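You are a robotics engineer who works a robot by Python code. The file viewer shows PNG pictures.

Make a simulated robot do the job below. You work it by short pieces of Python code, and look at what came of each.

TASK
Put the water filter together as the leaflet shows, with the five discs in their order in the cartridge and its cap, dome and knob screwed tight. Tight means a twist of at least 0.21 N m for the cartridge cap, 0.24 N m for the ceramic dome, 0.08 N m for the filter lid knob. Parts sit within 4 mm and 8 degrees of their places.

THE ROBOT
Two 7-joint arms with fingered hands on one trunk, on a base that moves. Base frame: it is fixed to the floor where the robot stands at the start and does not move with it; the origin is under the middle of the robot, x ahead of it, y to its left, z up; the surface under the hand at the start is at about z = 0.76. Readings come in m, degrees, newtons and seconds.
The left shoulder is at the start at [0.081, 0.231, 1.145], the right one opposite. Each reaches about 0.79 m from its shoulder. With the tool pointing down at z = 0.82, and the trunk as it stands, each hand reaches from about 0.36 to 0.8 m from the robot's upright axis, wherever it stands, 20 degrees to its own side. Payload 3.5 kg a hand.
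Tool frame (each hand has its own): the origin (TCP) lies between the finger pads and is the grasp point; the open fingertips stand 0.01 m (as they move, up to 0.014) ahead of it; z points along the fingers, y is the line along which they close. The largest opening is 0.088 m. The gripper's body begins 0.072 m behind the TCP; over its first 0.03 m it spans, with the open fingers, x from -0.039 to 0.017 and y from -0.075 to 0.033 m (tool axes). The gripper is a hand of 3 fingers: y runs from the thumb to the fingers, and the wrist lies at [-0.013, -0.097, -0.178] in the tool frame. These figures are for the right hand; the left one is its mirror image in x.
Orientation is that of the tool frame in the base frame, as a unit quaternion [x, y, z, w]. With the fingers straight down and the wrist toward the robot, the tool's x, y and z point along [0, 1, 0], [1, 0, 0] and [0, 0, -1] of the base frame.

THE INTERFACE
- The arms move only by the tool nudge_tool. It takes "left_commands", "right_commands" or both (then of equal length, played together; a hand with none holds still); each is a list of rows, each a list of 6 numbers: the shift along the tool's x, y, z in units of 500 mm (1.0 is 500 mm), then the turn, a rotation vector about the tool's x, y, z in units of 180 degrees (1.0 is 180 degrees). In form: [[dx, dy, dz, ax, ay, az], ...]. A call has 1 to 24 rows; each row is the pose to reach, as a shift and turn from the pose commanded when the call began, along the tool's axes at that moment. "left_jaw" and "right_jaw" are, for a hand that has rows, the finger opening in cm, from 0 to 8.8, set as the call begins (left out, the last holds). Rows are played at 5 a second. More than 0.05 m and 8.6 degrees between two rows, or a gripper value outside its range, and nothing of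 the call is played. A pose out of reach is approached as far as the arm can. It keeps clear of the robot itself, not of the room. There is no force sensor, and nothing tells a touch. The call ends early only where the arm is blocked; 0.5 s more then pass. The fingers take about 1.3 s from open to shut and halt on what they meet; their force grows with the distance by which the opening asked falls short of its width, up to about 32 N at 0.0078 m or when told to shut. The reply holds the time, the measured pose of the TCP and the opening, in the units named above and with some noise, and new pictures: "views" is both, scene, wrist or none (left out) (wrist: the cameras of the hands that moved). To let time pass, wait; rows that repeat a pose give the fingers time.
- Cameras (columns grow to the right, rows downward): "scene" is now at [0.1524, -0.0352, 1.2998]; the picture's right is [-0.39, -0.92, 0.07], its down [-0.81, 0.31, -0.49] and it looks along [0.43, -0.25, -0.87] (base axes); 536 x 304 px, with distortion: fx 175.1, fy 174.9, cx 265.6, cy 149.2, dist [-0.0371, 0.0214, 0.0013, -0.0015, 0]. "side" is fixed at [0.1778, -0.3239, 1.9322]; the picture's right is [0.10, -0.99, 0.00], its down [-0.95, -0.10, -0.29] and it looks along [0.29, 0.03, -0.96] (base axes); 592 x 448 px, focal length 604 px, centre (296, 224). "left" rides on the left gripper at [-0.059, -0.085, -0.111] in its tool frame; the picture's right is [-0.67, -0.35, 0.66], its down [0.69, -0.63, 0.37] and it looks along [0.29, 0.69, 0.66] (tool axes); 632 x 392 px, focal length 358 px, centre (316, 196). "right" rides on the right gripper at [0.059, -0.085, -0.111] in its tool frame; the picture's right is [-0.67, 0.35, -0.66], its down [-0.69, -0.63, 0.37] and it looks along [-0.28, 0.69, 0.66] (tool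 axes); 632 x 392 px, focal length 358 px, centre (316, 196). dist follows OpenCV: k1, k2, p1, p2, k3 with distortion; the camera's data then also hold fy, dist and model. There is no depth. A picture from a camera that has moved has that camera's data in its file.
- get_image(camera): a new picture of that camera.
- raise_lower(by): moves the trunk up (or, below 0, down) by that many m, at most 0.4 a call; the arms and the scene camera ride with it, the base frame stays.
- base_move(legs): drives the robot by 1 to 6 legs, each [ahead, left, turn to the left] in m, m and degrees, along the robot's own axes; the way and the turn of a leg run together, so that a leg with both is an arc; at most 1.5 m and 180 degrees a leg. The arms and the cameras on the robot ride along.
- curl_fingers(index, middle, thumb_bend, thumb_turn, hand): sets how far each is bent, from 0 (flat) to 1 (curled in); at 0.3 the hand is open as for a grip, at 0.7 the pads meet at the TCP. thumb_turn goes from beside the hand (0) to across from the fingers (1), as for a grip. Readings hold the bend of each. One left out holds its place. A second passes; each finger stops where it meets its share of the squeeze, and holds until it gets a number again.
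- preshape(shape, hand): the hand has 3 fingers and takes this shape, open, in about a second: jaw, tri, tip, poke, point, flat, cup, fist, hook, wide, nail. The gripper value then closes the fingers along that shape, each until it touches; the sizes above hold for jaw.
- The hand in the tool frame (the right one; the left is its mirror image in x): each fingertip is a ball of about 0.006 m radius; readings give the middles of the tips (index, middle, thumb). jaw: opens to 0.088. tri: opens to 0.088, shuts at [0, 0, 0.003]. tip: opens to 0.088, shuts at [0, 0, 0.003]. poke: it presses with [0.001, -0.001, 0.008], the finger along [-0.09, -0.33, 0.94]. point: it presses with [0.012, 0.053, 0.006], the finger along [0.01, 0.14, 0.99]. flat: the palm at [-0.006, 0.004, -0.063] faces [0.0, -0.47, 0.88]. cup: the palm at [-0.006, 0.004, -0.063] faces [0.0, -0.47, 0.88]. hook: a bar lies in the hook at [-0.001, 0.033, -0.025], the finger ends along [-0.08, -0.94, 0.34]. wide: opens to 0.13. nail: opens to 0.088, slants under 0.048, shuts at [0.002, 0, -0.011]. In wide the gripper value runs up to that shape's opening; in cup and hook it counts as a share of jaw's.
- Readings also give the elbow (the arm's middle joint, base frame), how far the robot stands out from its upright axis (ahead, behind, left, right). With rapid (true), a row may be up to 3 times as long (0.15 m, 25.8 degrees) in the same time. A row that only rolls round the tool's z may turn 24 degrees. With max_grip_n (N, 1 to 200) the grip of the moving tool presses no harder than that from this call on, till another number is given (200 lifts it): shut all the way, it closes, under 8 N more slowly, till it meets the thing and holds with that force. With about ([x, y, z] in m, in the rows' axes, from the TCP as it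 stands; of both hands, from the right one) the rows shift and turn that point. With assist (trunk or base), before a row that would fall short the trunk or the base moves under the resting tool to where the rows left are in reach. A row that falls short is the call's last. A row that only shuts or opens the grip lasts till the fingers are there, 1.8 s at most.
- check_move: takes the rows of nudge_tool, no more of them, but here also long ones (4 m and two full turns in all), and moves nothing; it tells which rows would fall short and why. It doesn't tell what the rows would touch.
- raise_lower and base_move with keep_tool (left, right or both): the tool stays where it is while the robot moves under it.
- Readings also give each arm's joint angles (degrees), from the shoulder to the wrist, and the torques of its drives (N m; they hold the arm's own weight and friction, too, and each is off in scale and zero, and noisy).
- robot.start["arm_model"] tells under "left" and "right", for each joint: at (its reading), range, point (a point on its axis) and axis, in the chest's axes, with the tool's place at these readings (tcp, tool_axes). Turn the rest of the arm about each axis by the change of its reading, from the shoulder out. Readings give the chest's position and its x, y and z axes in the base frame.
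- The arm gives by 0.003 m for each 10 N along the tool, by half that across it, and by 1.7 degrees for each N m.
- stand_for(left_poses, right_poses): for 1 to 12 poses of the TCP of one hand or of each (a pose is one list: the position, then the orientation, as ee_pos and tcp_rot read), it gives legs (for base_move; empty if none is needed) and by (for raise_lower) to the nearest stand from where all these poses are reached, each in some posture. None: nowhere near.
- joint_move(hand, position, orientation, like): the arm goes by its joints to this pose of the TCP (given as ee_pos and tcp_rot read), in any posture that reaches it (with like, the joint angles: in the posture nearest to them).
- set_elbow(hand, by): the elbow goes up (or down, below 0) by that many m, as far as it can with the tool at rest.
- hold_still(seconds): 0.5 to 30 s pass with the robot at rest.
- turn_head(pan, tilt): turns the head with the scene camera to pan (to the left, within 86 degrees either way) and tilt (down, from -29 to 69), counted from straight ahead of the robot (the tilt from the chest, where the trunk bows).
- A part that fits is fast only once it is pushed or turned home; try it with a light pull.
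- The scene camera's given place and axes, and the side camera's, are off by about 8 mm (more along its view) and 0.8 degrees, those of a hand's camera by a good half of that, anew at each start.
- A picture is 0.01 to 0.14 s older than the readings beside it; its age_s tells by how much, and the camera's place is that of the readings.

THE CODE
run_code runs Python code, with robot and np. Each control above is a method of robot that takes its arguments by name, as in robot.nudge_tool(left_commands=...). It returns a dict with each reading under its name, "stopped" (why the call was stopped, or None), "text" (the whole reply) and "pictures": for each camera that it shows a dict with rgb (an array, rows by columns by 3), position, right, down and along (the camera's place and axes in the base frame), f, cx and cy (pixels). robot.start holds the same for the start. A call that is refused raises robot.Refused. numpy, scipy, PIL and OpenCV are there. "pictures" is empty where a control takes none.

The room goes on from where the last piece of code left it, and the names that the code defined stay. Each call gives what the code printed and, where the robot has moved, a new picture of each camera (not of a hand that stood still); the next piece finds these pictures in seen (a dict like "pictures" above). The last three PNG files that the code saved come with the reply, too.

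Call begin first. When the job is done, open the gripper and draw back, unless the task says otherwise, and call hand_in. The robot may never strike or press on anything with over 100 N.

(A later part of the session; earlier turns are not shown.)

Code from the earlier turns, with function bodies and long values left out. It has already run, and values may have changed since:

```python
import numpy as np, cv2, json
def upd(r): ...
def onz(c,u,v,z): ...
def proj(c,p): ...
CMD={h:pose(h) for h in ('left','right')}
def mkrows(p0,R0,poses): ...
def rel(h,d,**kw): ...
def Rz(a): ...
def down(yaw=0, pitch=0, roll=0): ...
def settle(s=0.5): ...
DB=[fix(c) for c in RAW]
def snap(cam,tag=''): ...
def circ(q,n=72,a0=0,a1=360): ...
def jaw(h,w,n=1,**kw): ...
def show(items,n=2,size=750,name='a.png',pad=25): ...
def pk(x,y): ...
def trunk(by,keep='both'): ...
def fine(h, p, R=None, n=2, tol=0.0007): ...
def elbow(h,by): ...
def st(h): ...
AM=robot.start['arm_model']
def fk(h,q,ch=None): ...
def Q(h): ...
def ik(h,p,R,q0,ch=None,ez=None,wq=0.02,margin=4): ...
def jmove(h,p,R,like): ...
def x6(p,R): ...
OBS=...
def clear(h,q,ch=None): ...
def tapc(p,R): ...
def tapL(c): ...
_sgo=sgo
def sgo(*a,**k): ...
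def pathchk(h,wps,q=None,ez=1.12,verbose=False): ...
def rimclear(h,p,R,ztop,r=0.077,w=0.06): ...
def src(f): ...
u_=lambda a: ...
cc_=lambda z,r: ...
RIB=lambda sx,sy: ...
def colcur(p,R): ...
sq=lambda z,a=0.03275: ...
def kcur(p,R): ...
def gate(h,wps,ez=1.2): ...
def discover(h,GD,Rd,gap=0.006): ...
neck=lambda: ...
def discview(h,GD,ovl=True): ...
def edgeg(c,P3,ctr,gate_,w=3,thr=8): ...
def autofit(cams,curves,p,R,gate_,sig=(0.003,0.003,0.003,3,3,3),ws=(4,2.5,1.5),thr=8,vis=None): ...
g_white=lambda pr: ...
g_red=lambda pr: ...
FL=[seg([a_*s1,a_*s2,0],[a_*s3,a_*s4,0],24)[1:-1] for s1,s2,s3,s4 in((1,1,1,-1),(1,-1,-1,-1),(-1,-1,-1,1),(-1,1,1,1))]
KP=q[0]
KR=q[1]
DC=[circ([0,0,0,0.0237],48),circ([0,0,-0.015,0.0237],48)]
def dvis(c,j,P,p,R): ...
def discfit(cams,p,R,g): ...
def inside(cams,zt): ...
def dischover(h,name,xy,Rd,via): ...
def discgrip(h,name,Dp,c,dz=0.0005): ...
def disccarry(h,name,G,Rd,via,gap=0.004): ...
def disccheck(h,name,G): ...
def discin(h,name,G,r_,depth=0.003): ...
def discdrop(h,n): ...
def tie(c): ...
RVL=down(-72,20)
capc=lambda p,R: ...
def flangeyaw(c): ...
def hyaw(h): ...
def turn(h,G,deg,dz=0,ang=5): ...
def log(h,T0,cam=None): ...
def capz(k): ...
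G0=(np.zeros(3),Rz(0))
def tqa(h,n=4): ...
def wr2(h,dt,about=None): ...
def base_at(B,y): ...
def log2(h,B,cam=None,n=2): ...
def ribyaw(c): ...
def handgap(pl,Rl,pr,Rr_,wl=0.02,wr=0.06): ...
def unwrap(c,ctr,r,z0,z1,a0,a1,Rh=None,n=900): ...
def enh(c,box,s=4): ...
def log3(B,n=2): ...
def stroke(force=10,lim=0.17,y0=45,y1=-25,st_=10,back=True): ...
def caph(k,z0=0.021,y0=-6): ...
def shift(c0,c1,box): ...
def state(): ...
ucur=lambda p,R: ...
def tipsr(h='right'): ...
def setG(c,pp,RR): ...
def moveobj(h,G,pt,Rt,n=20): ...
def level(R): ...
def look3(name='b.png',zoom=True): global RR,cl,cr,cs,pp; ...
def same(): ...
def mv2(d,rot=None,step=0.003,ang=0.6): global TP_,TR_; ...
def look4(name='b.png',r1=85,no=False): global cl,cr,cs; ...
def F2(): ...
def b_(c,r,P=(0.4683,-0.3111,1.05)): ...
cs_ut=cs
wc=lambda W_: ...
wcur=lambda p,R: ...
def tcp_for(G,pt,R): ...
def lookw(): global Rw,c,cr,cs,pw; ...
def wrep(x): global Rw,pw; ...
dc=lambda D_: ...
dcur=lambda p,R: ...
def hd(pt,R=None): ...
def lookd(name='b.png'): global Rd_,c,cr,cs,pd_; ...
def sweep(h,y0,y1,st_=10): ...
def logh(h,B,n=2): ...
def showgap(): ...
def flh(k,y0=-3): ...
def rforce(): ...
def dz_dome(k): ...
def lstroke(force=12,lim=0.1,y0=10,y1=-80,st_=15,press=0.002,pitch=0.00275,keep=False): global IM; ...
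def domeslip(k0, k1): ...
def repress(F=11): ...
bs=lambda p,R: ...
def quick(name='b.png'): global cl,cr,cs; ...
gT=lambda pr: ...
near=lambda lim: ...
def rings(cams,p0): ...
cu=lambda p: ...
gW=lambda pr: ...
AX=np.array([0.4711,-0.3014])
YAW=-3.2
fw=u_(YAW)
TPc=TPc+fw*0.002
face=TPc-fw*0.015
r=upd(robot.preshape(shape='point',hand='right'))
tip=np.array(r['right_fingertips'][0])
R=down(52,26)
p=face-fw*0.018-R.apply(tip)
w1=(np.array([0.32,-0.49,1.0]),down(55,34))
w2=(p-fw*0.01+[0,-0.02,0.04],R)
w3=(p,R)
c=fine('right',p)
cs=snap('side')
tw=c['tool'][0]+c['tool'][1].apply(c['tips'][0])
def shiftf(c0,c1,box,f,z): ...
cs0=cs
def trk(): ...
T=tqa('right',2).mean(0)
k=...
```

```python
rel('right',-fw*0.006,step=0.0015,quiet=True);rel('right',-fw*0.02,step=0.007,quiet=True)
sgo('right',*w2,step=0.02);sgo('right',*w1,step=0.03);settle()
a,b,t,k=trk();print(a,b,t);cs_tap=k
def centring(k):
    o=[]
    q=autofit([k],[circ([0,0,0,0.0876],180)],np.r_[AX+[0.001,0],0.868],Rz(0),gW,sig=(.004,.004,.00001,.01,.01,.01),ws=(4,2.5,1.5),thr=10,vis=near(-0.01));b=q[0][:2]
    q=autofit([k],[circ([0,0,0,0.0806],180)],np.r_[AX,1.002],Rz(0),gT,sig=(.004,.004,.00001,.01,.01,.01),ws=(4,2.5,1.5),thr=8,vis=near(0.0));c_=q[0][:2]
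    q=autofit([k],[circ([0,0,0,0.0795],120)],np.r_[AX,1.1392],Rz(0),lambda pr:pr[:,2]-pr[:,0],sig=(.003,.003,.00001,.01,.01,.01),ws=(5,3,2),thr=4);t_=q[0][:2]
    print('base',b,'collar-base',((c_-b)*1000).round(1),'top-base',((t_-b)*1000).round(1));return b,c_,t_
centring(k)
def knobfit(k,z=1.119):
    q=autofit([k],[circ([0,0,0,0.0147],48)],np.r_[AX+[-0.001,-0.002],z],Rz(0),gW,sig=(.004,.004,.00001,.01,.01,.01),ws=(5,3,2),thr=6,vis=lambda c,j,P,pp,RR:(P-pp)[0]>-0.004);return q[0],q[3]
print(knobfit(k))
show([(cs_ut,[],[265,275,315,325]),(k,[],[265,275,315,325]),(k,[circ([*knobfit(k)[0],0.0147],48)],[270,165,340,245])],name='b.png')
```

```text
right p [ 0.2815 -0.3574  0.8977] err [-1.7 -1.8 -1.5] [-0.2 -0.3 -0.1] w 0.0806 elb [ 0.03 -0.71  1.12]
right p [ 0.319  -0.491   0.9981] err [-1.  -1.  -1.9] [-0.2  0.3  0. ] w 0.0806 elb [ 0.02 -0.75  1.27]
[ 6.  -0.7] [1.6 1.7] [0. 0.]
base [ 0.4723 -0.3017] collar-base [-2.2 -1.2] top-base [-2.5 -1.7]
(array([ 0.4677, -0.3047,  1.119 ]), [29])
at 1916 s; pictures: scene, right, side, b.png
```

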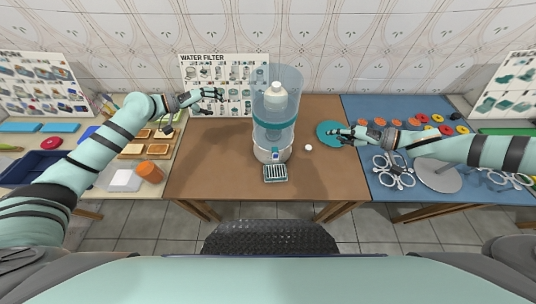

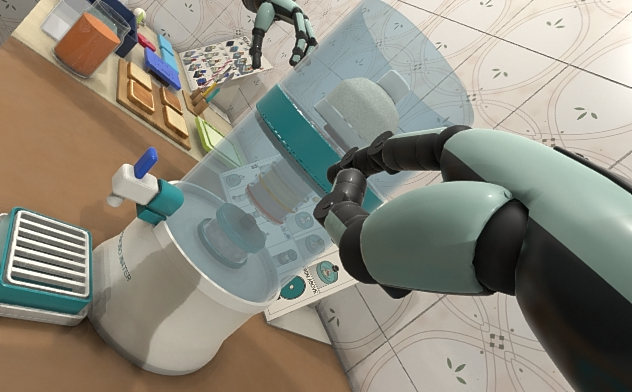

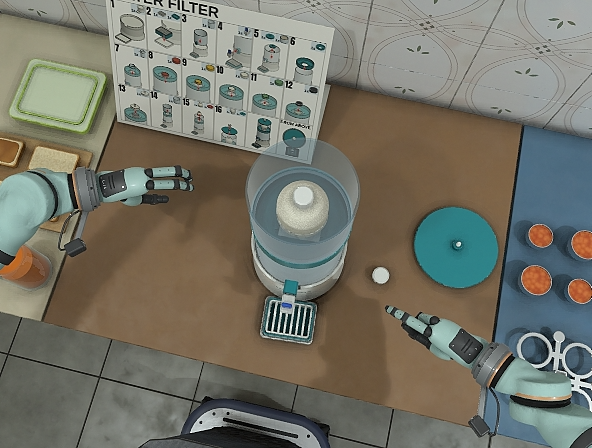

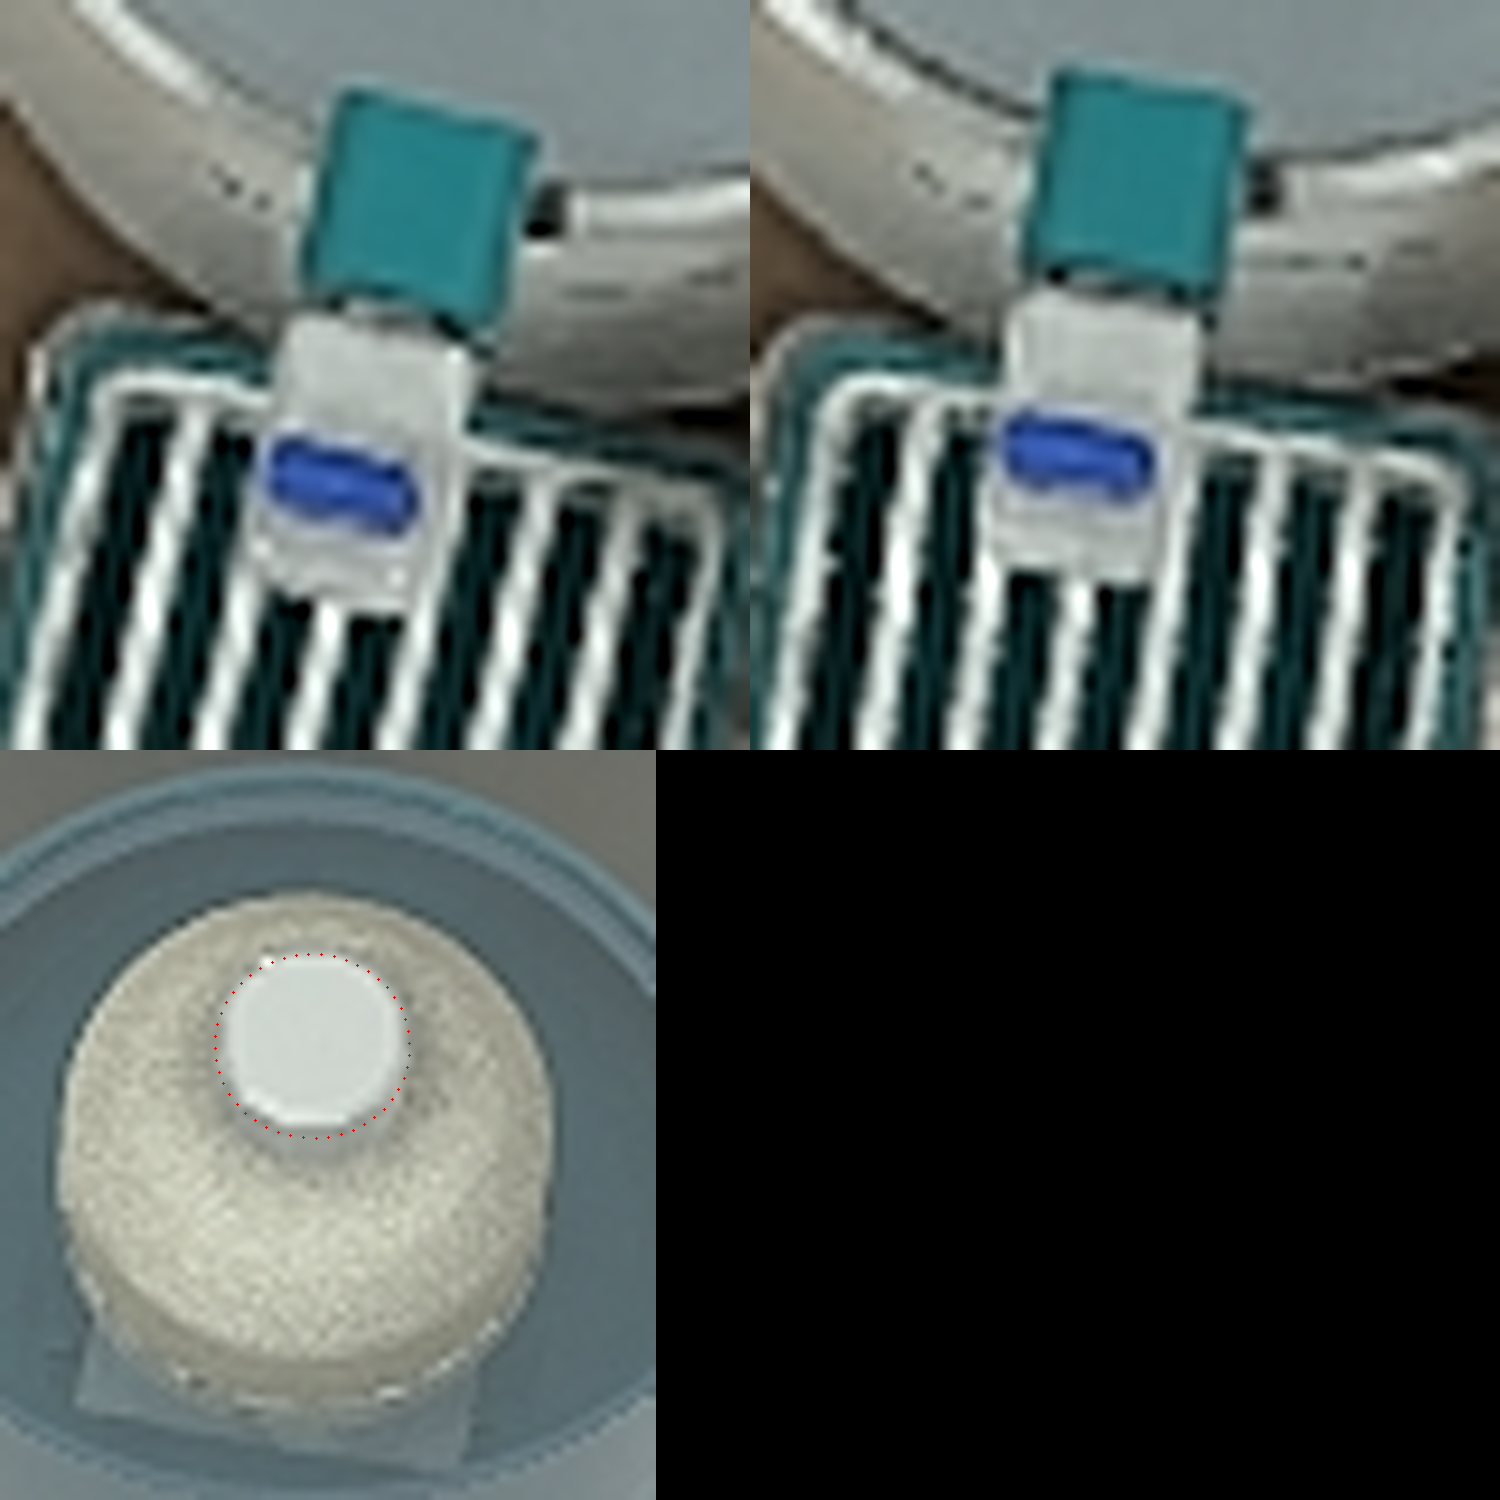

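```python
r=upd(robot.preshape(shape='tri',hand='right'));jaw('right',8.8)
DP=np.array([0.4685,-0.3043,1.071]);RS=down(60)
print([round(float(rimclear('right',DP,down(y),1.139,r=0.078,w=0.088))*1000,1) for y in (75,60,45,30,0)])
gate('left',[(np.array([0.47,-0.115,1.19]),RVL)],ez=1.24);sgo('left',(0.47,-0.115,1.19),RVL,jaw=2.5)
w1=(np.array([0.38,-0.50,1.18]),down(58,20));w2=(DP+[0,0,0.115],RS);w3=(DP,RS)
OBS['filter'][3]=1.04
pathchk('right',[w1,w2,w3]+[(DP,down(y)) for y in (75,45,15,-10)],ez=1.25);gate('right',[w1,w2,w3],ez=1.25)
print(handgap(*CMD['left'],*w2,wl=0.025,wr=0.088))
sgo('right',*w1,cmin=0);sgo('right',*w2,step=0.025,cmin=0);c=fine('right',w2[0])
cl=snap('left');cs=snap('side');pd_=np.array([0.4685,-0.3043,1.0385])
show([(c,dcur(pd_,Rz(0))),(cl,dcur(pd_,Rz(0))),(cs,dcur(pd_,Rz(0)),[220,120,400,300])],name='b.png')
```

```text
[7.5, 7.2, 7.1, 7.3, 8.3]
left gate err 0.0 j4 97 101 end [ 60.  68. -40. 100. 128. -61. -11.]
left p [ 0.4691 -0.1175  1.1949] err [-0.9 -2.5  4.9] [ 0.1 -0.   0.2] w 0.0246 elb [0.23 0.23 1.27]
right max err 135.3 j4 61 115 min clear (0.083, 'filter', 16) end [  74.   20.  -38.   61. -160.  110.  168.]
right gate err 0.0 j4 83 115 end [  76.   41.  -65.   85. -108.   65.  151.]
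0.0915
right p [ 0.3791 -0.4985  1.1778] err [-0.9  1.5 -2.2] [-0.4 -0.1 -0.4] w 0.0809 elb [ 0.04 -0.72  1.39]
right p [ 0.4674 -0.3054  1.1832] err [-1.1 -1.1 -2.8] [-0.3  0.1  0.2] w 0.0809 elb [ 0.2  -0.54  1.46]
fine right [ 0.4681 -0.3047  1.1858] [-0.4 -0.4 -0.2]
at 1933 s; pictures: scene, right, left, side, b.png
```

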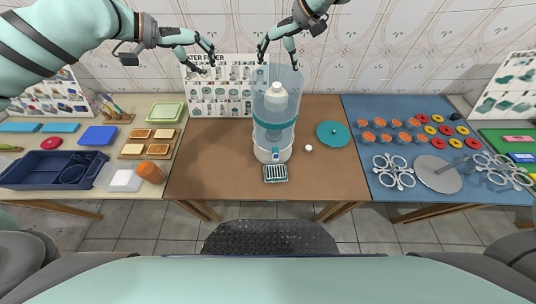

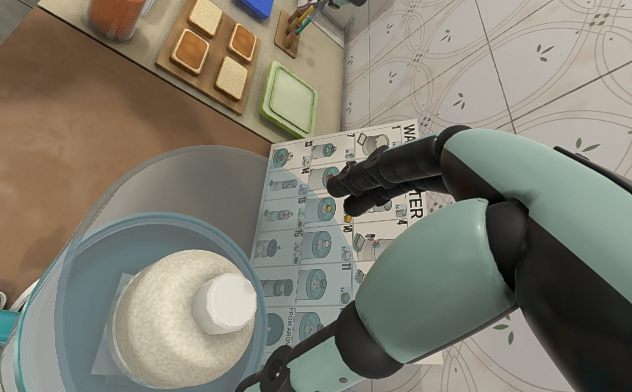

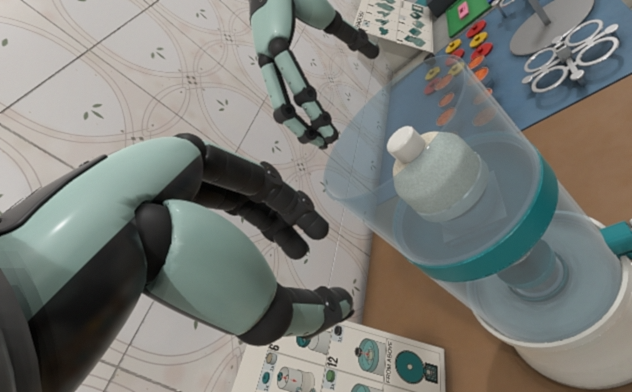

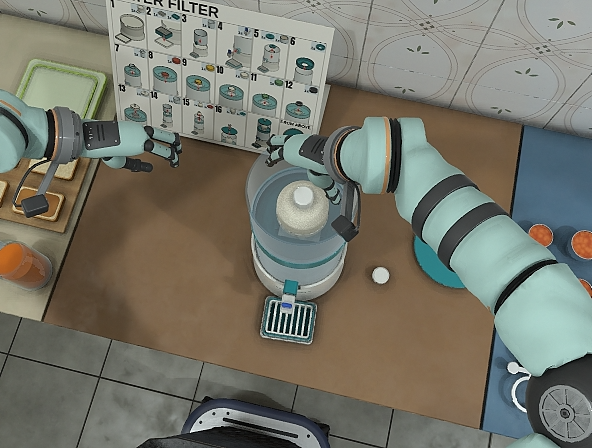

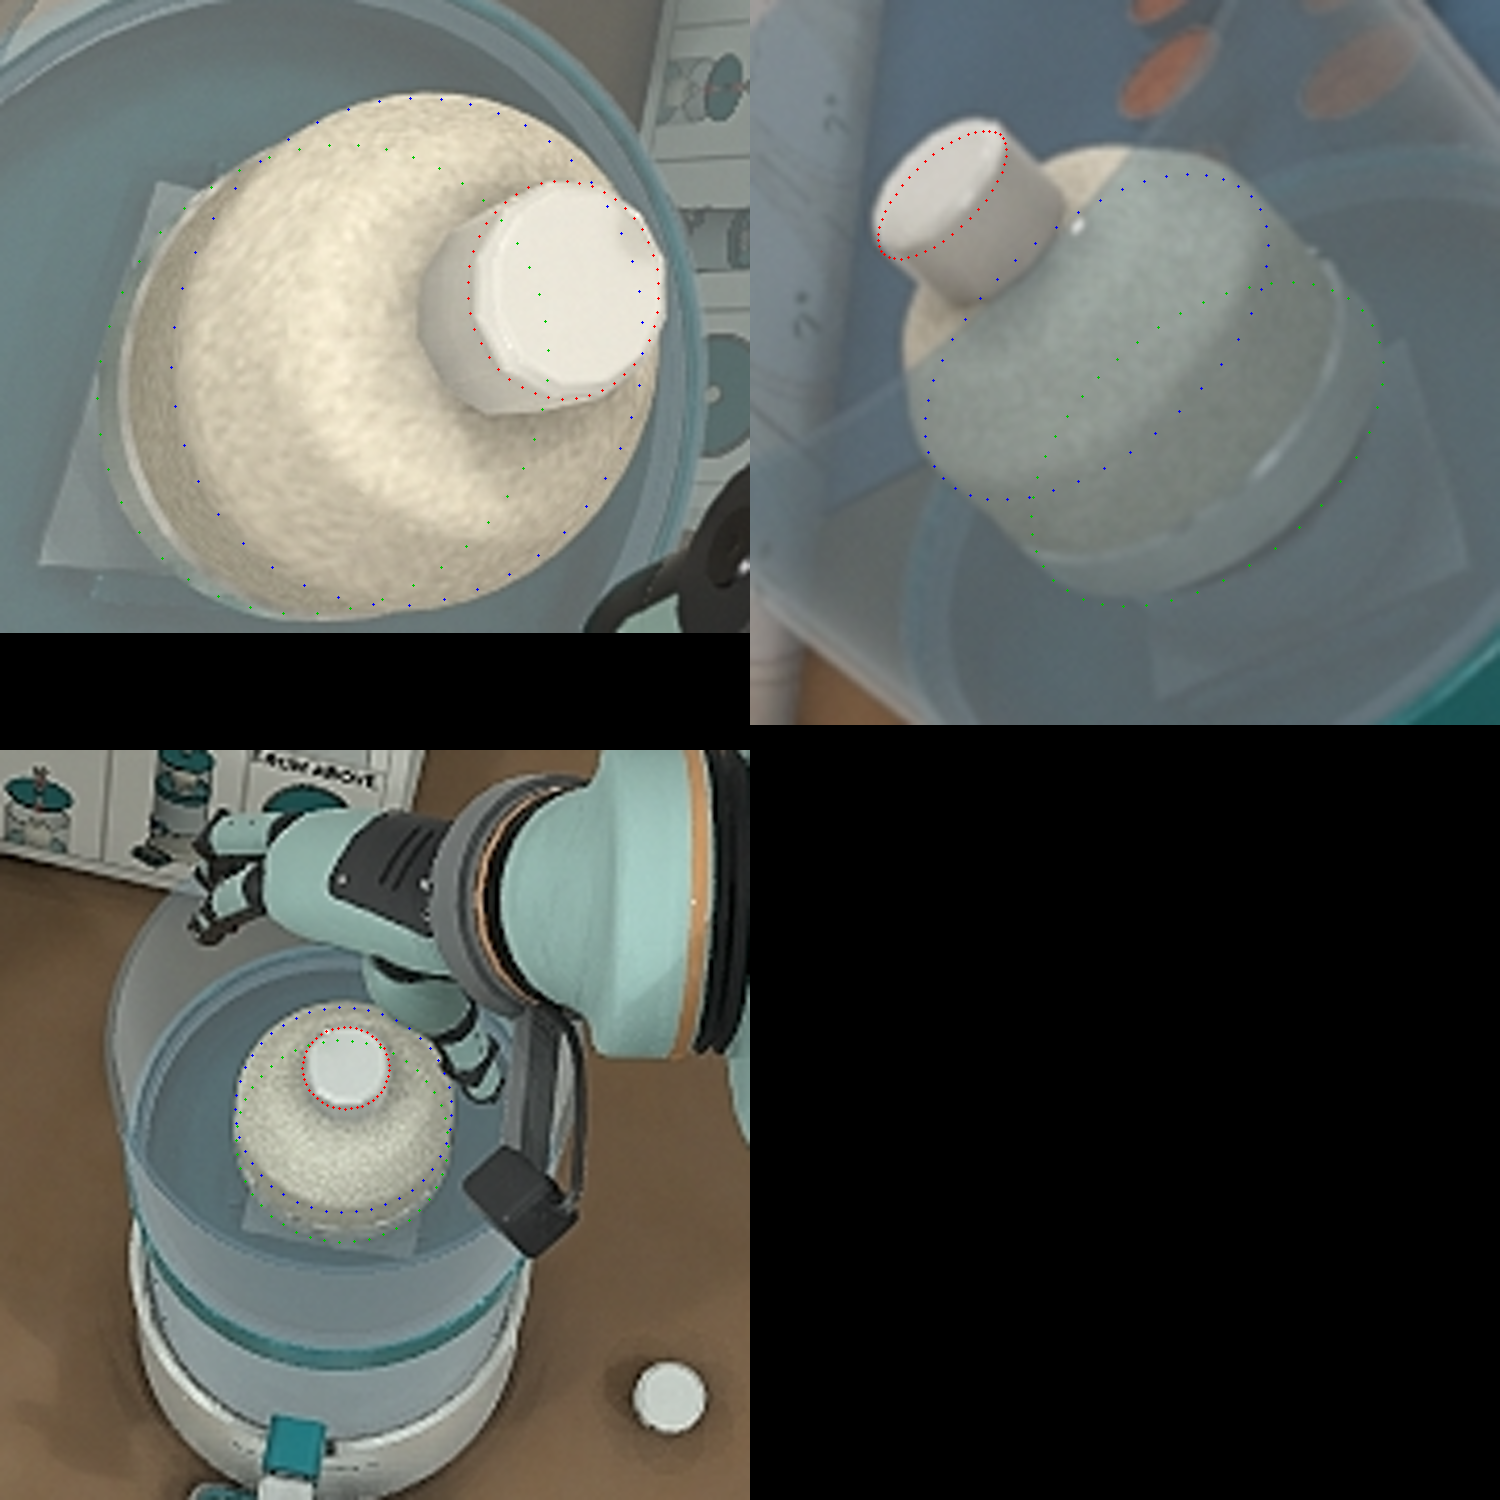

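```python
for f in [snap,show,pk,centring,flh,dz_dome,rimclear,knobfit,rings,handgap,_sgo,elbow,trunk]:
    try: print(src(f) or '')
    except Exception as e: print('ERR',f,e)
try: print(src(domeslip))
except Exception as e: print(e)
st('right');st('left');print(Q('right'),Q('left'))
print(AM['right']['range'])
```

```text
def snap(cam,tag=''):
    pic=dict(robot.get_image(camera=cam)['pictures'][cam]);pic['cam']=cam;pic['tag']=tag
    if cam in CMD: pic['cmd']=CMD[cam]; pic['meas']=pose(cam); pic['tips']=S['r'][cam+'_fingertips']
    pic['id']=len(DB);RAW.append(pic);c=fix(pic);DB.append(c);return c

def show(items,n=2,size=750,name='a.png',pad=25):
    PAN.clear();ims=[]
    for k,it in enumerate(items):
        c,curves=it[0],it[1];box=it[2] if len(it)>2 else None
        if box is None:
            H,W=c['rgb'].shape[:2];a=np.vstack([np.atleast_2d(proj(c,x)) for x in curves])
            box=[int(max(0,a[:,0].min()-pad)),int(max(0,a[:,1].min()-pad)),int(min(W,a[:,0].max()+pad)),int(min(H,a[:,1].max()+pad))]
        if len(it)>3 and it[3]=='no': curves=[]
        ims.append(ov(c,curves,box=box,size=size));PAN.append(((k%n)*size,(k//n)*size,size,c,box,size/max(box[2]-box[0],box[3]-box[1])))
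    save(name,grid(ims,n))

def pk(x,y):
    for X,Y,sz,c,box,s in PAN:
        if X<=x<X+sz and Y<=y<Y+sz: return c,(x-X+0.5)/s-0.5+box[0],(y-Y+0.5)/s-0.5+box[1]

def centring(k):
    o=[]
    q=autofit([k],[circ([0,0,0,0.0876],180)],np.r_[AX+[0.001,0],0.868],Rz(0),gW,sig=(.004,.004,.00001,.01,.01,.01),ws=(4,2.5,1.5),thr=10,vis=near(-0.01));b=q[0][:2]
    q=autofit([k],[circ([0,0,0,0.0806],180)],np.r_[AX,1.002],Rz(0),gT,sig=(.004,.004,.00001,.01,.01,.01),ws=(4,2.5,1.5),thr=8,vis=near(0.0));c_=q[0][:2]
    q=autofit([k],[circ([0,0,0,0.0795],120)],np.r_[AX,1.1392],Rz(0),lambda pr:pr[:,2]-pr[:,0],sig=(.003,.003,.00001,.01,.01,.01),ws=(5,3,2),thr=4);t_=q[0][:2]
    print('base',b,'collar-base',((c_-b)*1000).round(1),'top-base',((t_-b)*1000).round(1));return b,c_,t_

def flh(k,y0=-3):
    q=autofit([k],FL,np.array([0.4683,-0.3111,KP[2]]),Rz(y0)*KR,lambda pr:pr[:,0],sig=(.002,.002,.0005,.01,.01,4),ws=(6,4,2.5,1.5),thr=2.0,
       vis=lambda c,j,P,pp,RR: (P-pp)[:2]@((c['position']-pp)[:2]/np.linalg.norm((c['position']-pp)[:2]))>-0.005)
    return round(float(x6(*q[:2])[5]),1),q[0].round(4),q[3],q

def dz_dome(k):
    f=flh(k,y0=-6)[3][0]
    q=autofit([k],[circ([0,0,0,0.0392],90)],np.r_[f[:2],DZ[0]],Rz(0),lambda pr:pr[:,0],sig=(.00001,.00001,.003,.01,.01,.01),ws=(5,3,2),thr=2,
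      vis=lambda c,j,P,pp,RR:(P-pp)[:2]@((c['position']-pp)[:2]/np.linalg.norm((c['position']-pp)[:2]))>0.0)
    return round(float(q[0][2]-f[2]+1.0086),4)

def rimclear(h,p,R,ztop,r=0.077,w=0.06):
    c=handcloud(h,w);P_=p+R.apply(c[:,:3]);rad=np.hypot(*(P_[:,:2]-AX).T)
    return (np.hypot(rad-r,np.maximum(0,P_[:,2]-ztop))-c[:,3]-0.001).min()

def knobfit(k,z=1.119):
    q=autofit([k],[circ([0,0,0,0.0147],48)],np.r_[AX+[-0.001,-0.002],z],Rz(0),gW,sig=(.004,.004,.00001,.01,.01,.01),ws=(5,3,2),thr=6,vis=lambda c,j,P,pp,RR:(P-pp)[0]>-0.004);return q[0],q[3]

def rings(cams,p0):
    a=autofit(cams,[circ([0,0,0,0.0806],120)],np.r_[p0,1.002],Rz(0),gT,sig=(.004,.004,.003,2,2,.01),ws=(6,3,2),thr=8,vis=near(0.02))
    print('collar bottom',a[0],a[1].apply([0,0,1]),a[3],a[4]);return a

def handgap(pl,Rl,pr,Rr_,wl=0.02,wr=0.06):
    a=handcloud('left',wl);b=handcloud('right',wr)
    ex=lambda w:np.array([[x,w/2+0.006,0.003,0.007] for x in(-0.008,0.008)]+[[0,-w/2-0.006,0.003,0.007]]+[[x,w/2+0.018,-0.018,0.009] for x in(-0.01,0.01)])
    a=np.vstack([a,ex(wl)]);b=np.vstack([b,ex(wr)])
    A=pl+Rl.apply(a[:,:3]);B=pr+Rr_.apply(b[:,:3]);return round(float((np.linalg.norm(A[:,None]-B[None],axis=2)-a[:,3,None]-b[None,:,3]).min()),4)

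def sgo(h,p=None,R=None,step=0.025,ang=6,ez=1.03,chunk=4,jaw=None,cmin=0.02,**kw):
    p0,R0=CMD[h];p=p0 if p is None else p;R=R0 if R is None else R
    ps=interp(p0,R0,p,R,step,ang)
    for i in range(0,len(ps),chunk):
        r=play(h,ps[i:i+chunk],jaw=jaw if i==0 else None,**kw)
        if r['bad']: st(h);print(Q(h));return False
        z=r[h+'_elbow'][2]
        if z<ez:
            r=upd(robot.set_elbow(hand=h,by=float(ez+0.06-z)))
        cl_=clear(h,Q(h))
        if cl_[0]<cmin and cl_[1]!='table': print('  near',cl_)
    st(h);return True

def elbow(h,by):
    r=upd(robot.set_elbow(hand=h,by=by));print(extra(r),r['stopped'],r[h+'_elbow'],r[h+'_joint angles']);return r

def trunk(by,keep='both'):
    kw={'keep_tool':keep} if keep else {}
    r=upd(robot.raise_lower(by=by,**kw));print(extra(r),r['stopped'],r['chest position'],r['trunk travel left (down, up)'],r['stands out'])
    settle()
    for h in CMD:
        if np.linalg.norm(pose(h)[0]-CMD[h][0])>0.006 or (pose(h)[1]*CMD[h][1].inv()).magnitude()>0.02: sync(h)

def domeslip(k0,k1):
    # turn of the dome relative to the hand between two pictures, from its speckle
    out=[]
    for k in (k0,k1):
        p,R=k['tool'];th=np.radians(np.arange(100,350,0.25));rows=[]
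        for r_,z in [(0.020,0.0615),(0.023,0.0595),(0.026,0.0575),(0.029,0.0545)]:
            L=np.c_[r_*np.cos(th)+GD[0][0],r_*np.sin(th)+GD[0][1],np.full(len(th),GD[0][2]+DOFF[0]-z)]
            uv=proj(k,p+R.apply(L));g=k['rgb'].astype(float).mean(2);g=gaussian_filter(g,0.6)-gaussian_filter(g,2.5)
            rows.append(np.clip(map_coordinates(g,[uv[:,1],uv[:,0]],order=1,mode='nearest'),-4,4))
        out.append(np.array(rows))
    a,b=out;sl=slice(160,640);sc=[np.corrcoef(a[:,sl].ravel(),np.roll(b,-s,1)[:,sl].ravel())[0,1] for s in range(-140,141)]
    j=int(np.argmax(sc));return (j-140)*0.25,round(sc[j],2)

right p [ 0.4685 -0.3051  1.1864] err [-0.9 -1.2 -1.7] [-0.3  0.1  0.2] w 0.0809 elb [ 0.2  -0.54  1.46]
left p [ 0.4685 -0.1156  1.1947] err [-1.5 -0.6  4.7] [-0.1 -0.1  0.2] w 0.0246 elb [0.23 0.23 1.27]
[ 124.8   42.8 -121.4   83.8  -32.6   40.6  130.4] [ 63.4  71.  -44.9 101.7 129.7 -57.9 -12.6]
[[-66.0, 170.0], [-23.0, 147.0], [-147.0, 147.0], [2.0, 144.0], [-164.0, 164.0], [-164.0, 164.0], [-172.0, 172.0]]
at 1933 s; pictures: none, as the robot has not moved
```

```python
from PIL import Image
cs=snap('side');cl=snap('left');cr=snap('right')
Image.fromarray(cs['rgb']).resize((1184,896),Image.LANCZOS).save('b.png')
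Image.fromarray(cl['rgb']).resize((1264,784),Image.LANCZOS).save('c.png')
Image.fromarray(cr['rgb']).resize((1264,784),Image.LANCZOS).save('d.png')
```

```text
at 1935 s; pictures: b.png, c.png, d.png
```

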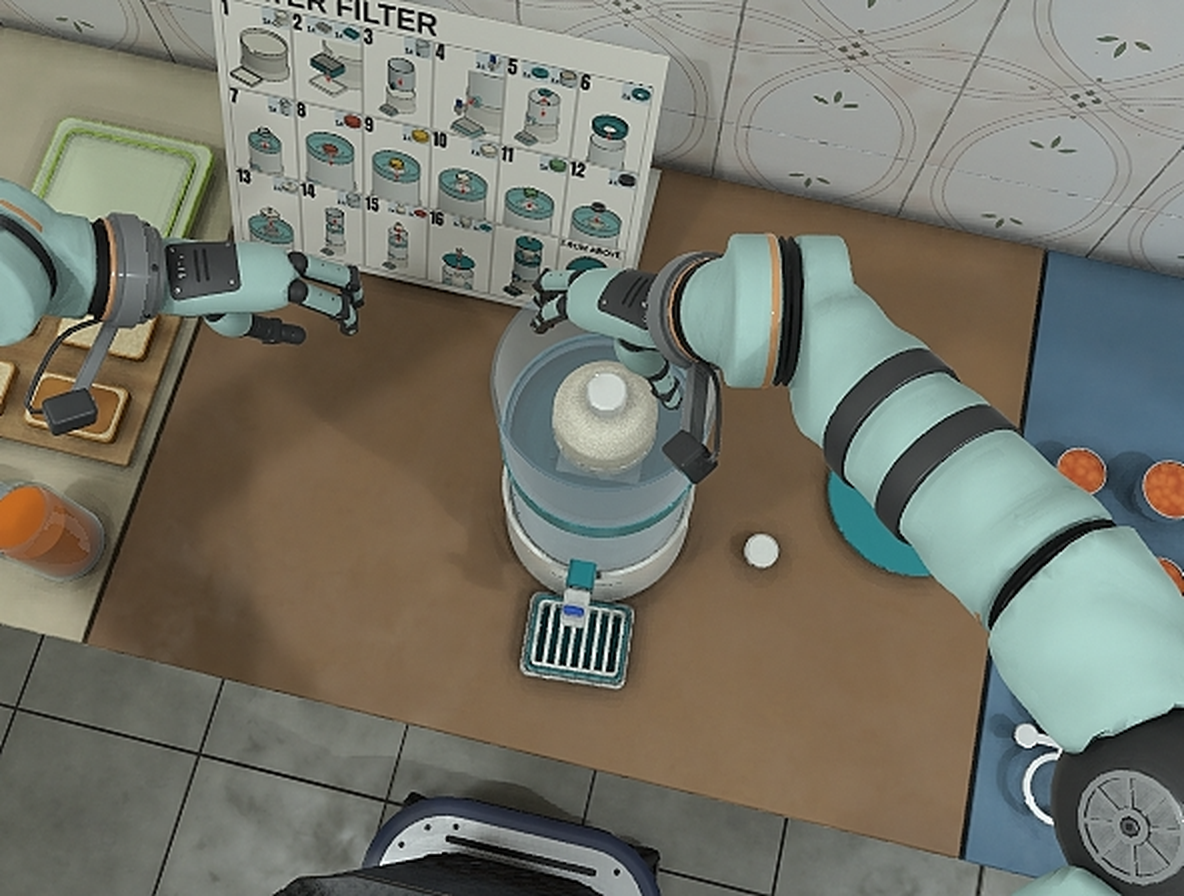

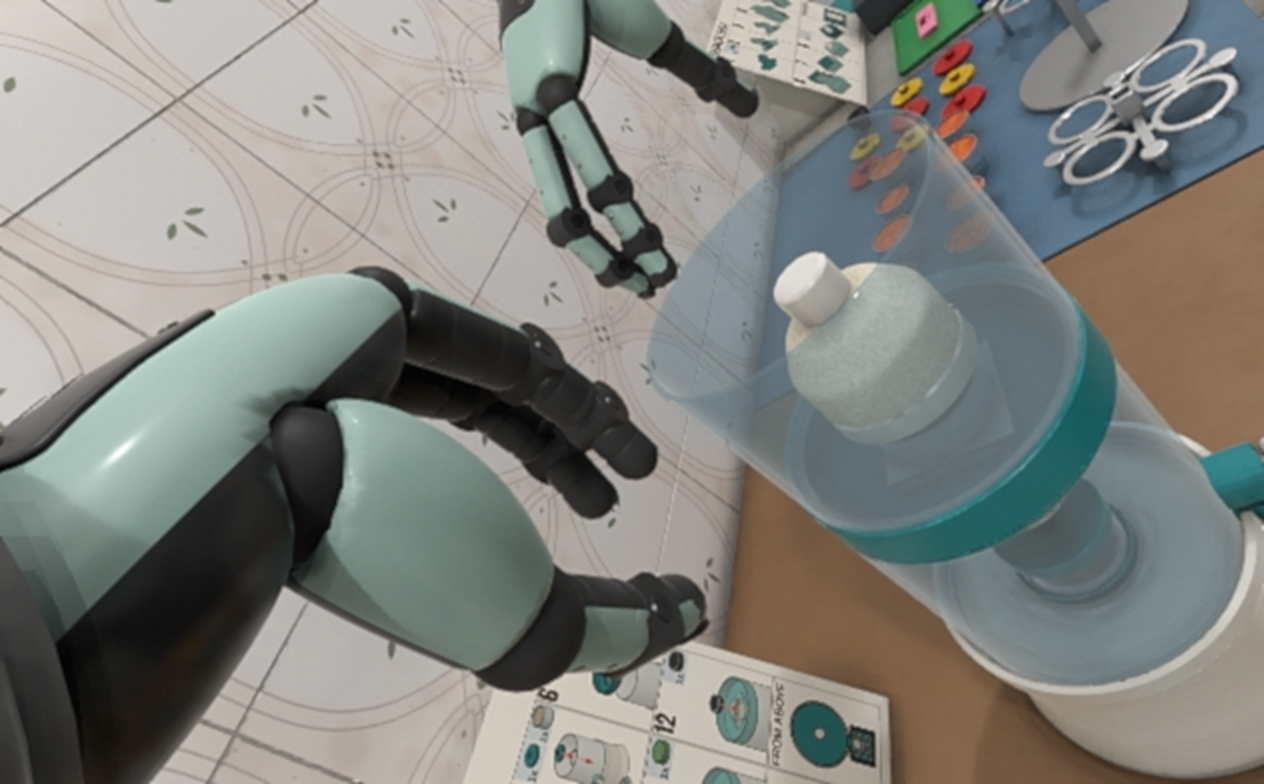

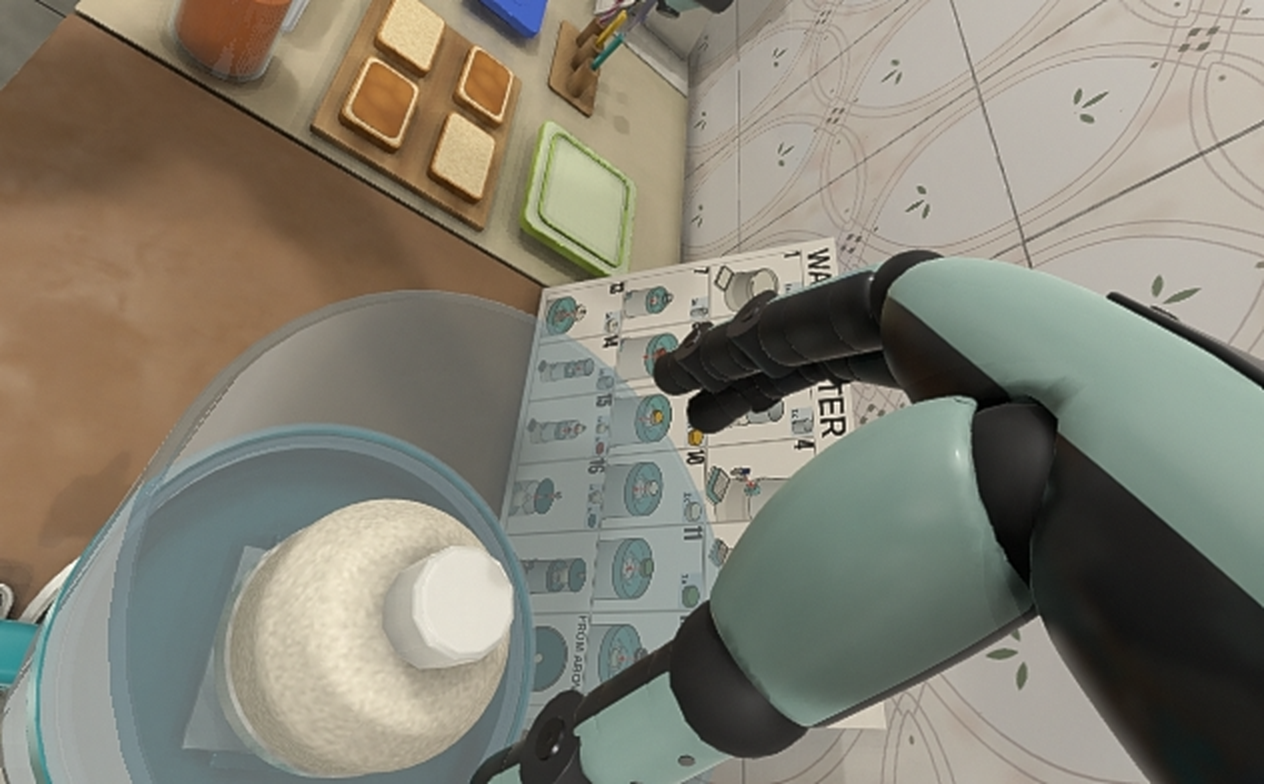

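```python
a=Image.fromarray(cs['rgb']).crop((170,90,340,170)).resize((1360,640),Image.BICUBIC);a.save('b.png')
# earlier pictures that best show the lower right of the leaflet
P=np.array([0.69,-0.24,0.80]);L=[]
for c in DB:
    if c['cam'] in('left','right','scene'):
        d=P-c['position'];dist=np.linalg.norm(d)
        if d@c['along']>0:
            uv=np.ravel(proj(c,P));H,W=c['rgb'].shape[:2]
            if 60<uv[0]<W-60 and 60<uv[1]<H-60: L.append((round(float(dist/ (c['f']) *1000/max(0.2,d[0]/dist)),2),c['id'],c['cam'],uv.round()))
L.sort(key=lambda x:x[0]);print(L[:25],len(DB))
```

```text
[(0.62, 117, 'left', array([384.,  88.])), (0.62, 118, 'left', array([384.,  88.])), (0.62, 119, 'left', array([381.,  85.])), (0.63, 109, 'left', array([345.,  93.])), (0.63, 110, 'left', array([345.,  93.])), (0.66, 120, 'left', array([387., 107.])), (0.67, 115, 'left', array([396., 100.])), (0.67, 116, 'left', array([396., 101.])), (0.68, 106, 'left', array([362., 104.])), (0.68, 111, 'left', array([353., 113.])), (0.68, 114, 'left', array([393., 104.])), (0.69, 107, 'left', array([362., 107.])), (0.69, 108, 'left', array([362., 107.])), (0.81, 103, 'left', array([385., 129.])), (0.82, 104, 'left', array([389., 130.])), (0.83, 102, 'left', array([389., 135.])), (0.83, 105, 'left', array([390., 132.])), (0.83, 112, 'left', array([390., 133.])), (1.04, 638, 'left', array([165.,  62.])), (1.04, 639, 'left', array([166.,  61.])), (1.05, 3, 'left', array([514., 162.])), (1.06, 636, 'left', array([182.,  73.])), (1.06, 640, 'left', array([183.,  71.])), (1.06, 641, 'left', array([183.,  71.])), (1.06, 643, 'left', array([183.,  71.]))] 830
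at 1935 s; pictures: b.png
```

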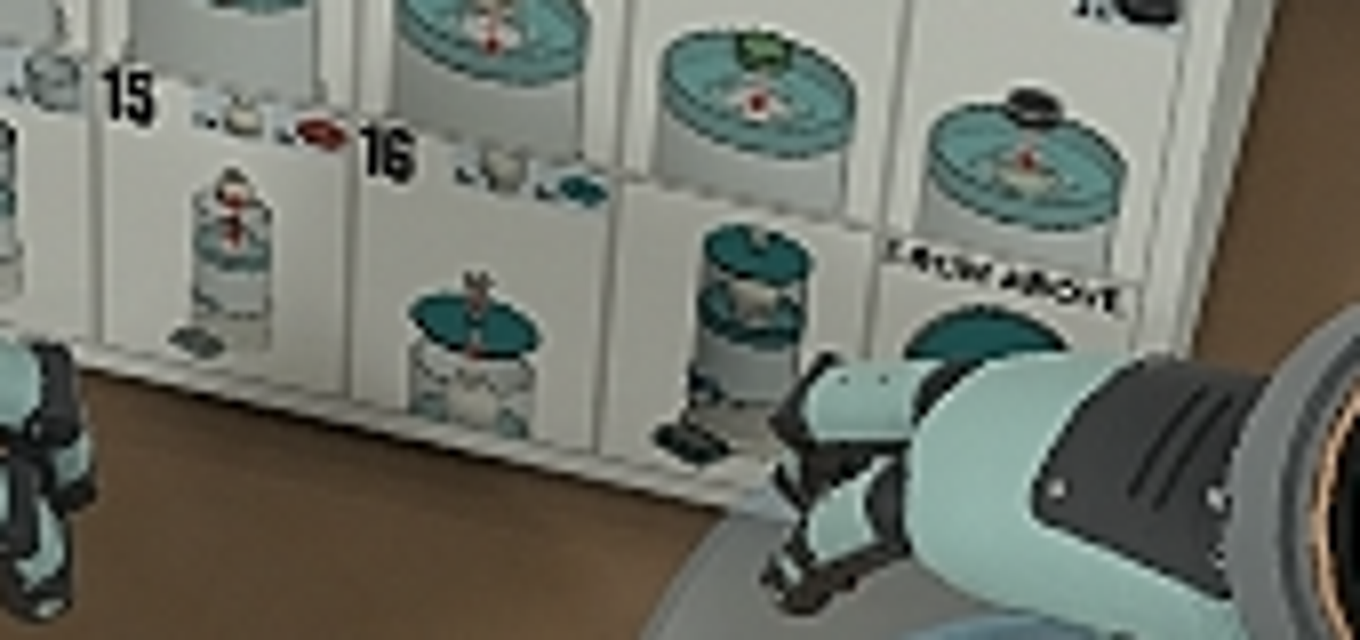

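```python
print(OBS)
OBS['filter']=OBS['filter']
W=[(np.array([0.468,-0.305,1.23]),down(60)),(np.array([0.40,-0.58,1.23]),down(60))]
q=pathchk('right',W,ez=1.4)
for P_ in [(0.40,-0.58,1.23),(0.38,-0.56,1.22),(0.42,-0.6,1.2)]:
    for y in (60,40):
        q2,e,el=ik('right',np.array(P_),down(y),np.array([60,55,-42,100,110,-70,10.]),ez=1.25)
        print(P_,y,q2.round(0),round(e,1),el.round(2))
for y in (90,60,30,0,-20):
    q2,e,el=ik('right',np.array([0.4685,-0.3043,1.071]),down(y),np.array([60,55,-42,100,110,-70,10.]),ez=1.25)
    print(y,q2.round(0),round(e,1),el.round(2))
```

```text
{'filter': [np.float64(0.4711), np.float64(-0.3014), 0.088, 1.04], 'orange': [0.385, 0.215, 0.045, 0.93], 'rack': [0.34, -0.82, 0.12, 0.86], 'pole': [0.33, -1.0, 0.08, 1.0]}
right max err 0.0 j4 81 90 min clear (0.221, 'filter', 16) end [106.  84. -98.  86. -62.  77. 105.]
(0.4, -0.58, 1.23) 60 [  61.   68.  -23.   84.  142. -112.    1.] 0.0 [ 0.12 -0.72  1.26]
(0.4, -0.58, 1.23) 40 [  57.   72.  -21.   94.  129. -102.   18.] 0.0 [ 0.1  -0.73  1.26]
(0.38, -0.56, 1.22) 60 [  57.   71.  -23.   93.  141. -106.    2.] 0.0 [ 0.1  -0.72  1.26]
(0.38, -0.56, 1.22) 40 [ 54.  75. -21. 102. 127. -98.  21.] 0.0 [ 0.08 -0.73  1.26]
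(0.42, -0.6, 1.2) 60 [  61.   67.  -27.   78.  140. -109.   -8.] 0.0 [ 0.12 -0.71  1.26]
(0.42, -0.6, 1.2) 40 [ 56.  72. -26.  89. 126. -96.   9.] 0.0 [ 0.1  -0.73  1.26]
90 [ 77.  33. -60.  67. 132. -84. -30.] 0.0 [ 0.24 -0.56  1.23]
60 [ 76.  41. -64.  85. 107. -66.   7.] 0.0 [ 0.23 -0.6   1.24]
30 [ 76.  41. -66.  96.  82. -72.  56.] 0.0 [ 0.23 -0.6   1.24]
0 [ 78.  36. -68.  97.  77. -94. 100.] 0.0 [ 0.24 -0.57  1.24]
-20 [  81.   31.  -70.   94.   83. -111.  126.] 0.0 [ 0.25 -0.54  1.25]
at 1935 s; pictures: none, as the robot has not moved
```

```python
OBS['filter'][3]=1.14
sgo('right',np.array([0.468,-0.305,1.24]),down(60),cmin=0)
sgo('right',np.array([0.40,-0.60,1.25]),down(50),cmin=0)
print(Q('right'))
qn,e,el=ik('right',np.array([0.40,-0.60,1.25]),down(40),np.array([57,72,-21,94,129,-102,18.]),ez=1.3);print(qn,e,el)
q0=Q('right')
for t in np.linspace(0,1,11):
    q=q0+(qn-q0)*t;p_,R_,pts,_=fk('right',q);print(round(t,1),p_.round(3),clear('right',q))
```

```text
right p [ 0.4674 -0.3051  1.2364] err [-0.6 -0.1 -3.6] [-0.4 -0.   0.2] w 0.0809 elb [ 0.18 -0.54  1.48]
right p [ 0.3966 -0.6017  1.2478] err [-3.4 -1.7 -2.2] [-0.3 -0.1  0. ] w 0.0809 elb [ 0.05 -0.7   1.44]
[ 129.4   84.5 -125.8   87.6  -51.5   68.6  111.1]
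[ 62.9511  76.88   -28.312   89.7804 133.7023 -99.7596  13.1679] 0.0019453752902147522 [ 0.0876 -0.7318  1.2926]
0.0 [ 0.394 -0.598  1.252] (0.257, 'filter', 16)
0.1 [ 0.448 -0.548  1.293] (0.259, 'filter', 16)
0.2 [ 0.492 -0.522  1.344] (0.286, 'filter', 16)
0.3 [ 0.527 -0.525  1.39 ] (0.279, 'filter', 14)
0.4 [ 0.551 -0.55   1.414] (0.276, 'filter', 14)
0.5 [ 0.564 -0.585  1.409] (0.277, 'filter', 14)
0.6 [ 0.561 -0.613  1.378] (0.276, 'filter', 14)
0.7 [ 0.54  -0.625  1.334] (0.275, 'filter', 14)
0.8 [ 0.503 -0.621  1.292] (0.281, 'filter', 14)
0.9 [ 0.454 -0.609  1.263] (0.273, 'filter', 16)
1.0 [ 0.4  -0.6   1.25] (0.258, 'filter', 16)
at 1944 s; pictures: scene, right, side
```

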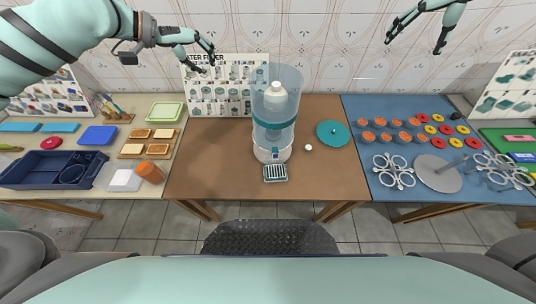

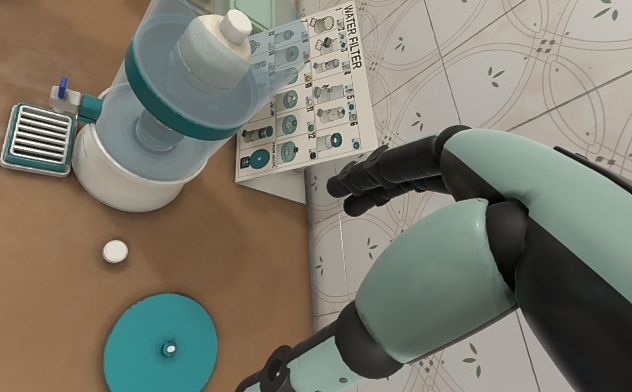

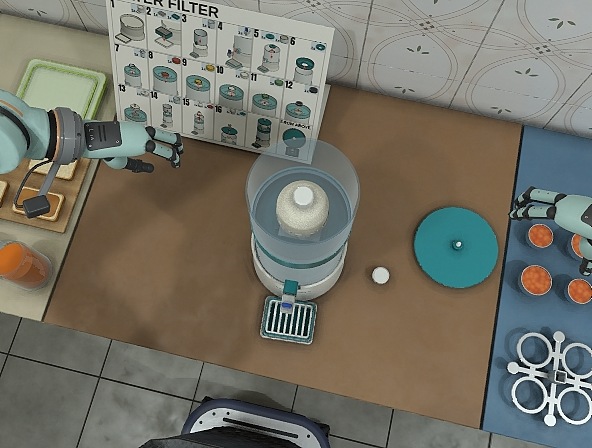

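```python
jmove('right',np.array([0.40,-0.60,1.25]),down(40),qn)
k=snap('side');print(centring(k));print(knobfit(k))
```

```text
[] None
right p [ 0.3997 -0.5997  1.2503] err [0. 0. 0.] [0. 0. 0.] w 0.0809 elb [ 0.08 -0.73  1.29]
[ 61.7  77.  -27.7  90.9 133.  -98.7  13.2]
base [ 0.4722 -0.3016] collar-base [-2.2 -0.8] top-base [-2.4 -1.8]
(array([ 0.4722, -0.3016]), array([ 0.47  , -0.3024]), array([ 0.4698, -0.3034]))
(array([ 0.4677, -0.3048,  1.119 ]), [29])
at 1951 s; pictures: scene, right, side
```

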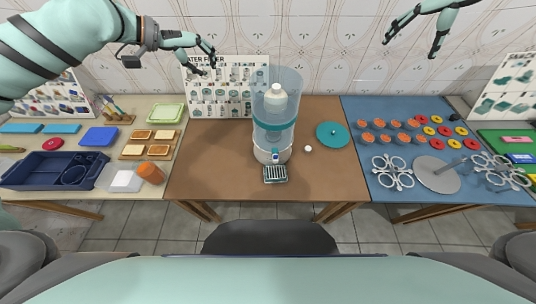

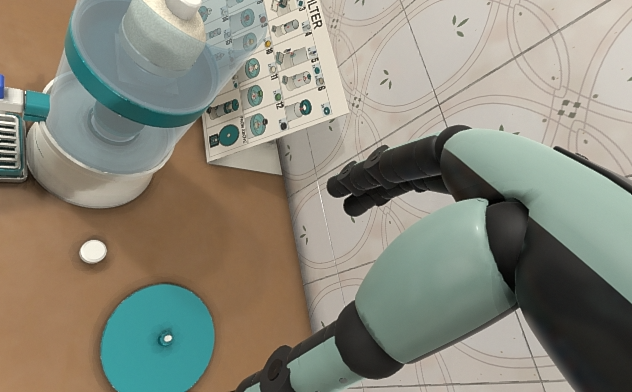

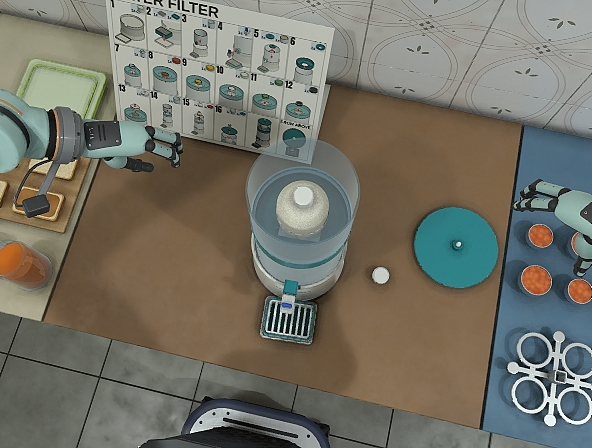

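```python
def flh(k,y0=-3,c0=None):
    c0=DC if c0 is None else c0
    q=autofit([k],FL,np.array([c0[0],c0[1],KP[2]]),Rz(y0)*KR,lambda pr:pr[:,0],sig=(.002,.002,.0005,.01,.01,4),ws=(6,4,2.5,1.5),thr=2.0,
       vis=lambda c,j,P,pp,RR: (P-pp)[:2]@((c['position']-pp)[:2]/np.linalg.norm((c['position']-pp)[:2]))>-0.005)
    return round(float(x6(*q[:2])[5]),1),q[0].round(4),q[3],q
DC=np.array([0.4685,-0.3043])
kl=snap('left');ks=snap('side');print(flh(kl)[:3],flh(ks)[:3]);print(KP,x6(KP,KR),G0)
DP=np.array([0.4685,-0.3043,1.071])
gate('right',[(np.r_[DP[:2],1.24],down(60)),(DP,down(60)),(DP,down(-20))],ez=1.25)
sgo('right',np.r_[DP[:2],1.24],down(60),cmin=0)
sgo('right',np.r_[DP[:2],1.165],down(60),cmin=0)
c=fine('right',np.r_[DP[:2],1.165])
for y in (70,60,30,0,-20): print(y,rimclear('right',DP,down(y),1.139,w=0.088).round(4))
```

```text
(-4.4, array([ 0.4675, -0.3044,  1.0114]), [6, 18, 12]) (-4.6, array([ 0.4686, -0.3049,  1.0086]), [11, 22, 8])
[ 0.4683 -0.3126  1.0086] [ 0.4683 -0.3126  1.0086  0.0004 -0.0003 -6.7395] (array([0., 0., 0.]), Rotation.from_matrix(array([[1., 0., 0.],
                            [0., 1., 0.],
                            [0., 0., 1.]])))
right gate err 0.0 j4 79 97 end [  81.   30.  -71.   93.   82. -110.  126.]
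right p [ 0.4694 -0.3044  1.2363] err [ 0.9 -0.1 -3.7] [-0.4  0.6 -0.4] w 0.0809 elb [ 0.24 -0.57  1.29]
right p [ 0.4675 -0.3047  1.1618] err [-1.  -0.4 -3.2] [-0.5  0.5  0.2] w 0.0809 elb [ 0.23 -0.58  1.24]
fine right [ 0.4683 -0.3039  1.1643] [-0.2  0.4 -0.7]
70 0.0064
60 0.0062
30 0.0063
0 0.0073
-20 0.0063
at 1965 s; pictures: scene, right, side
```

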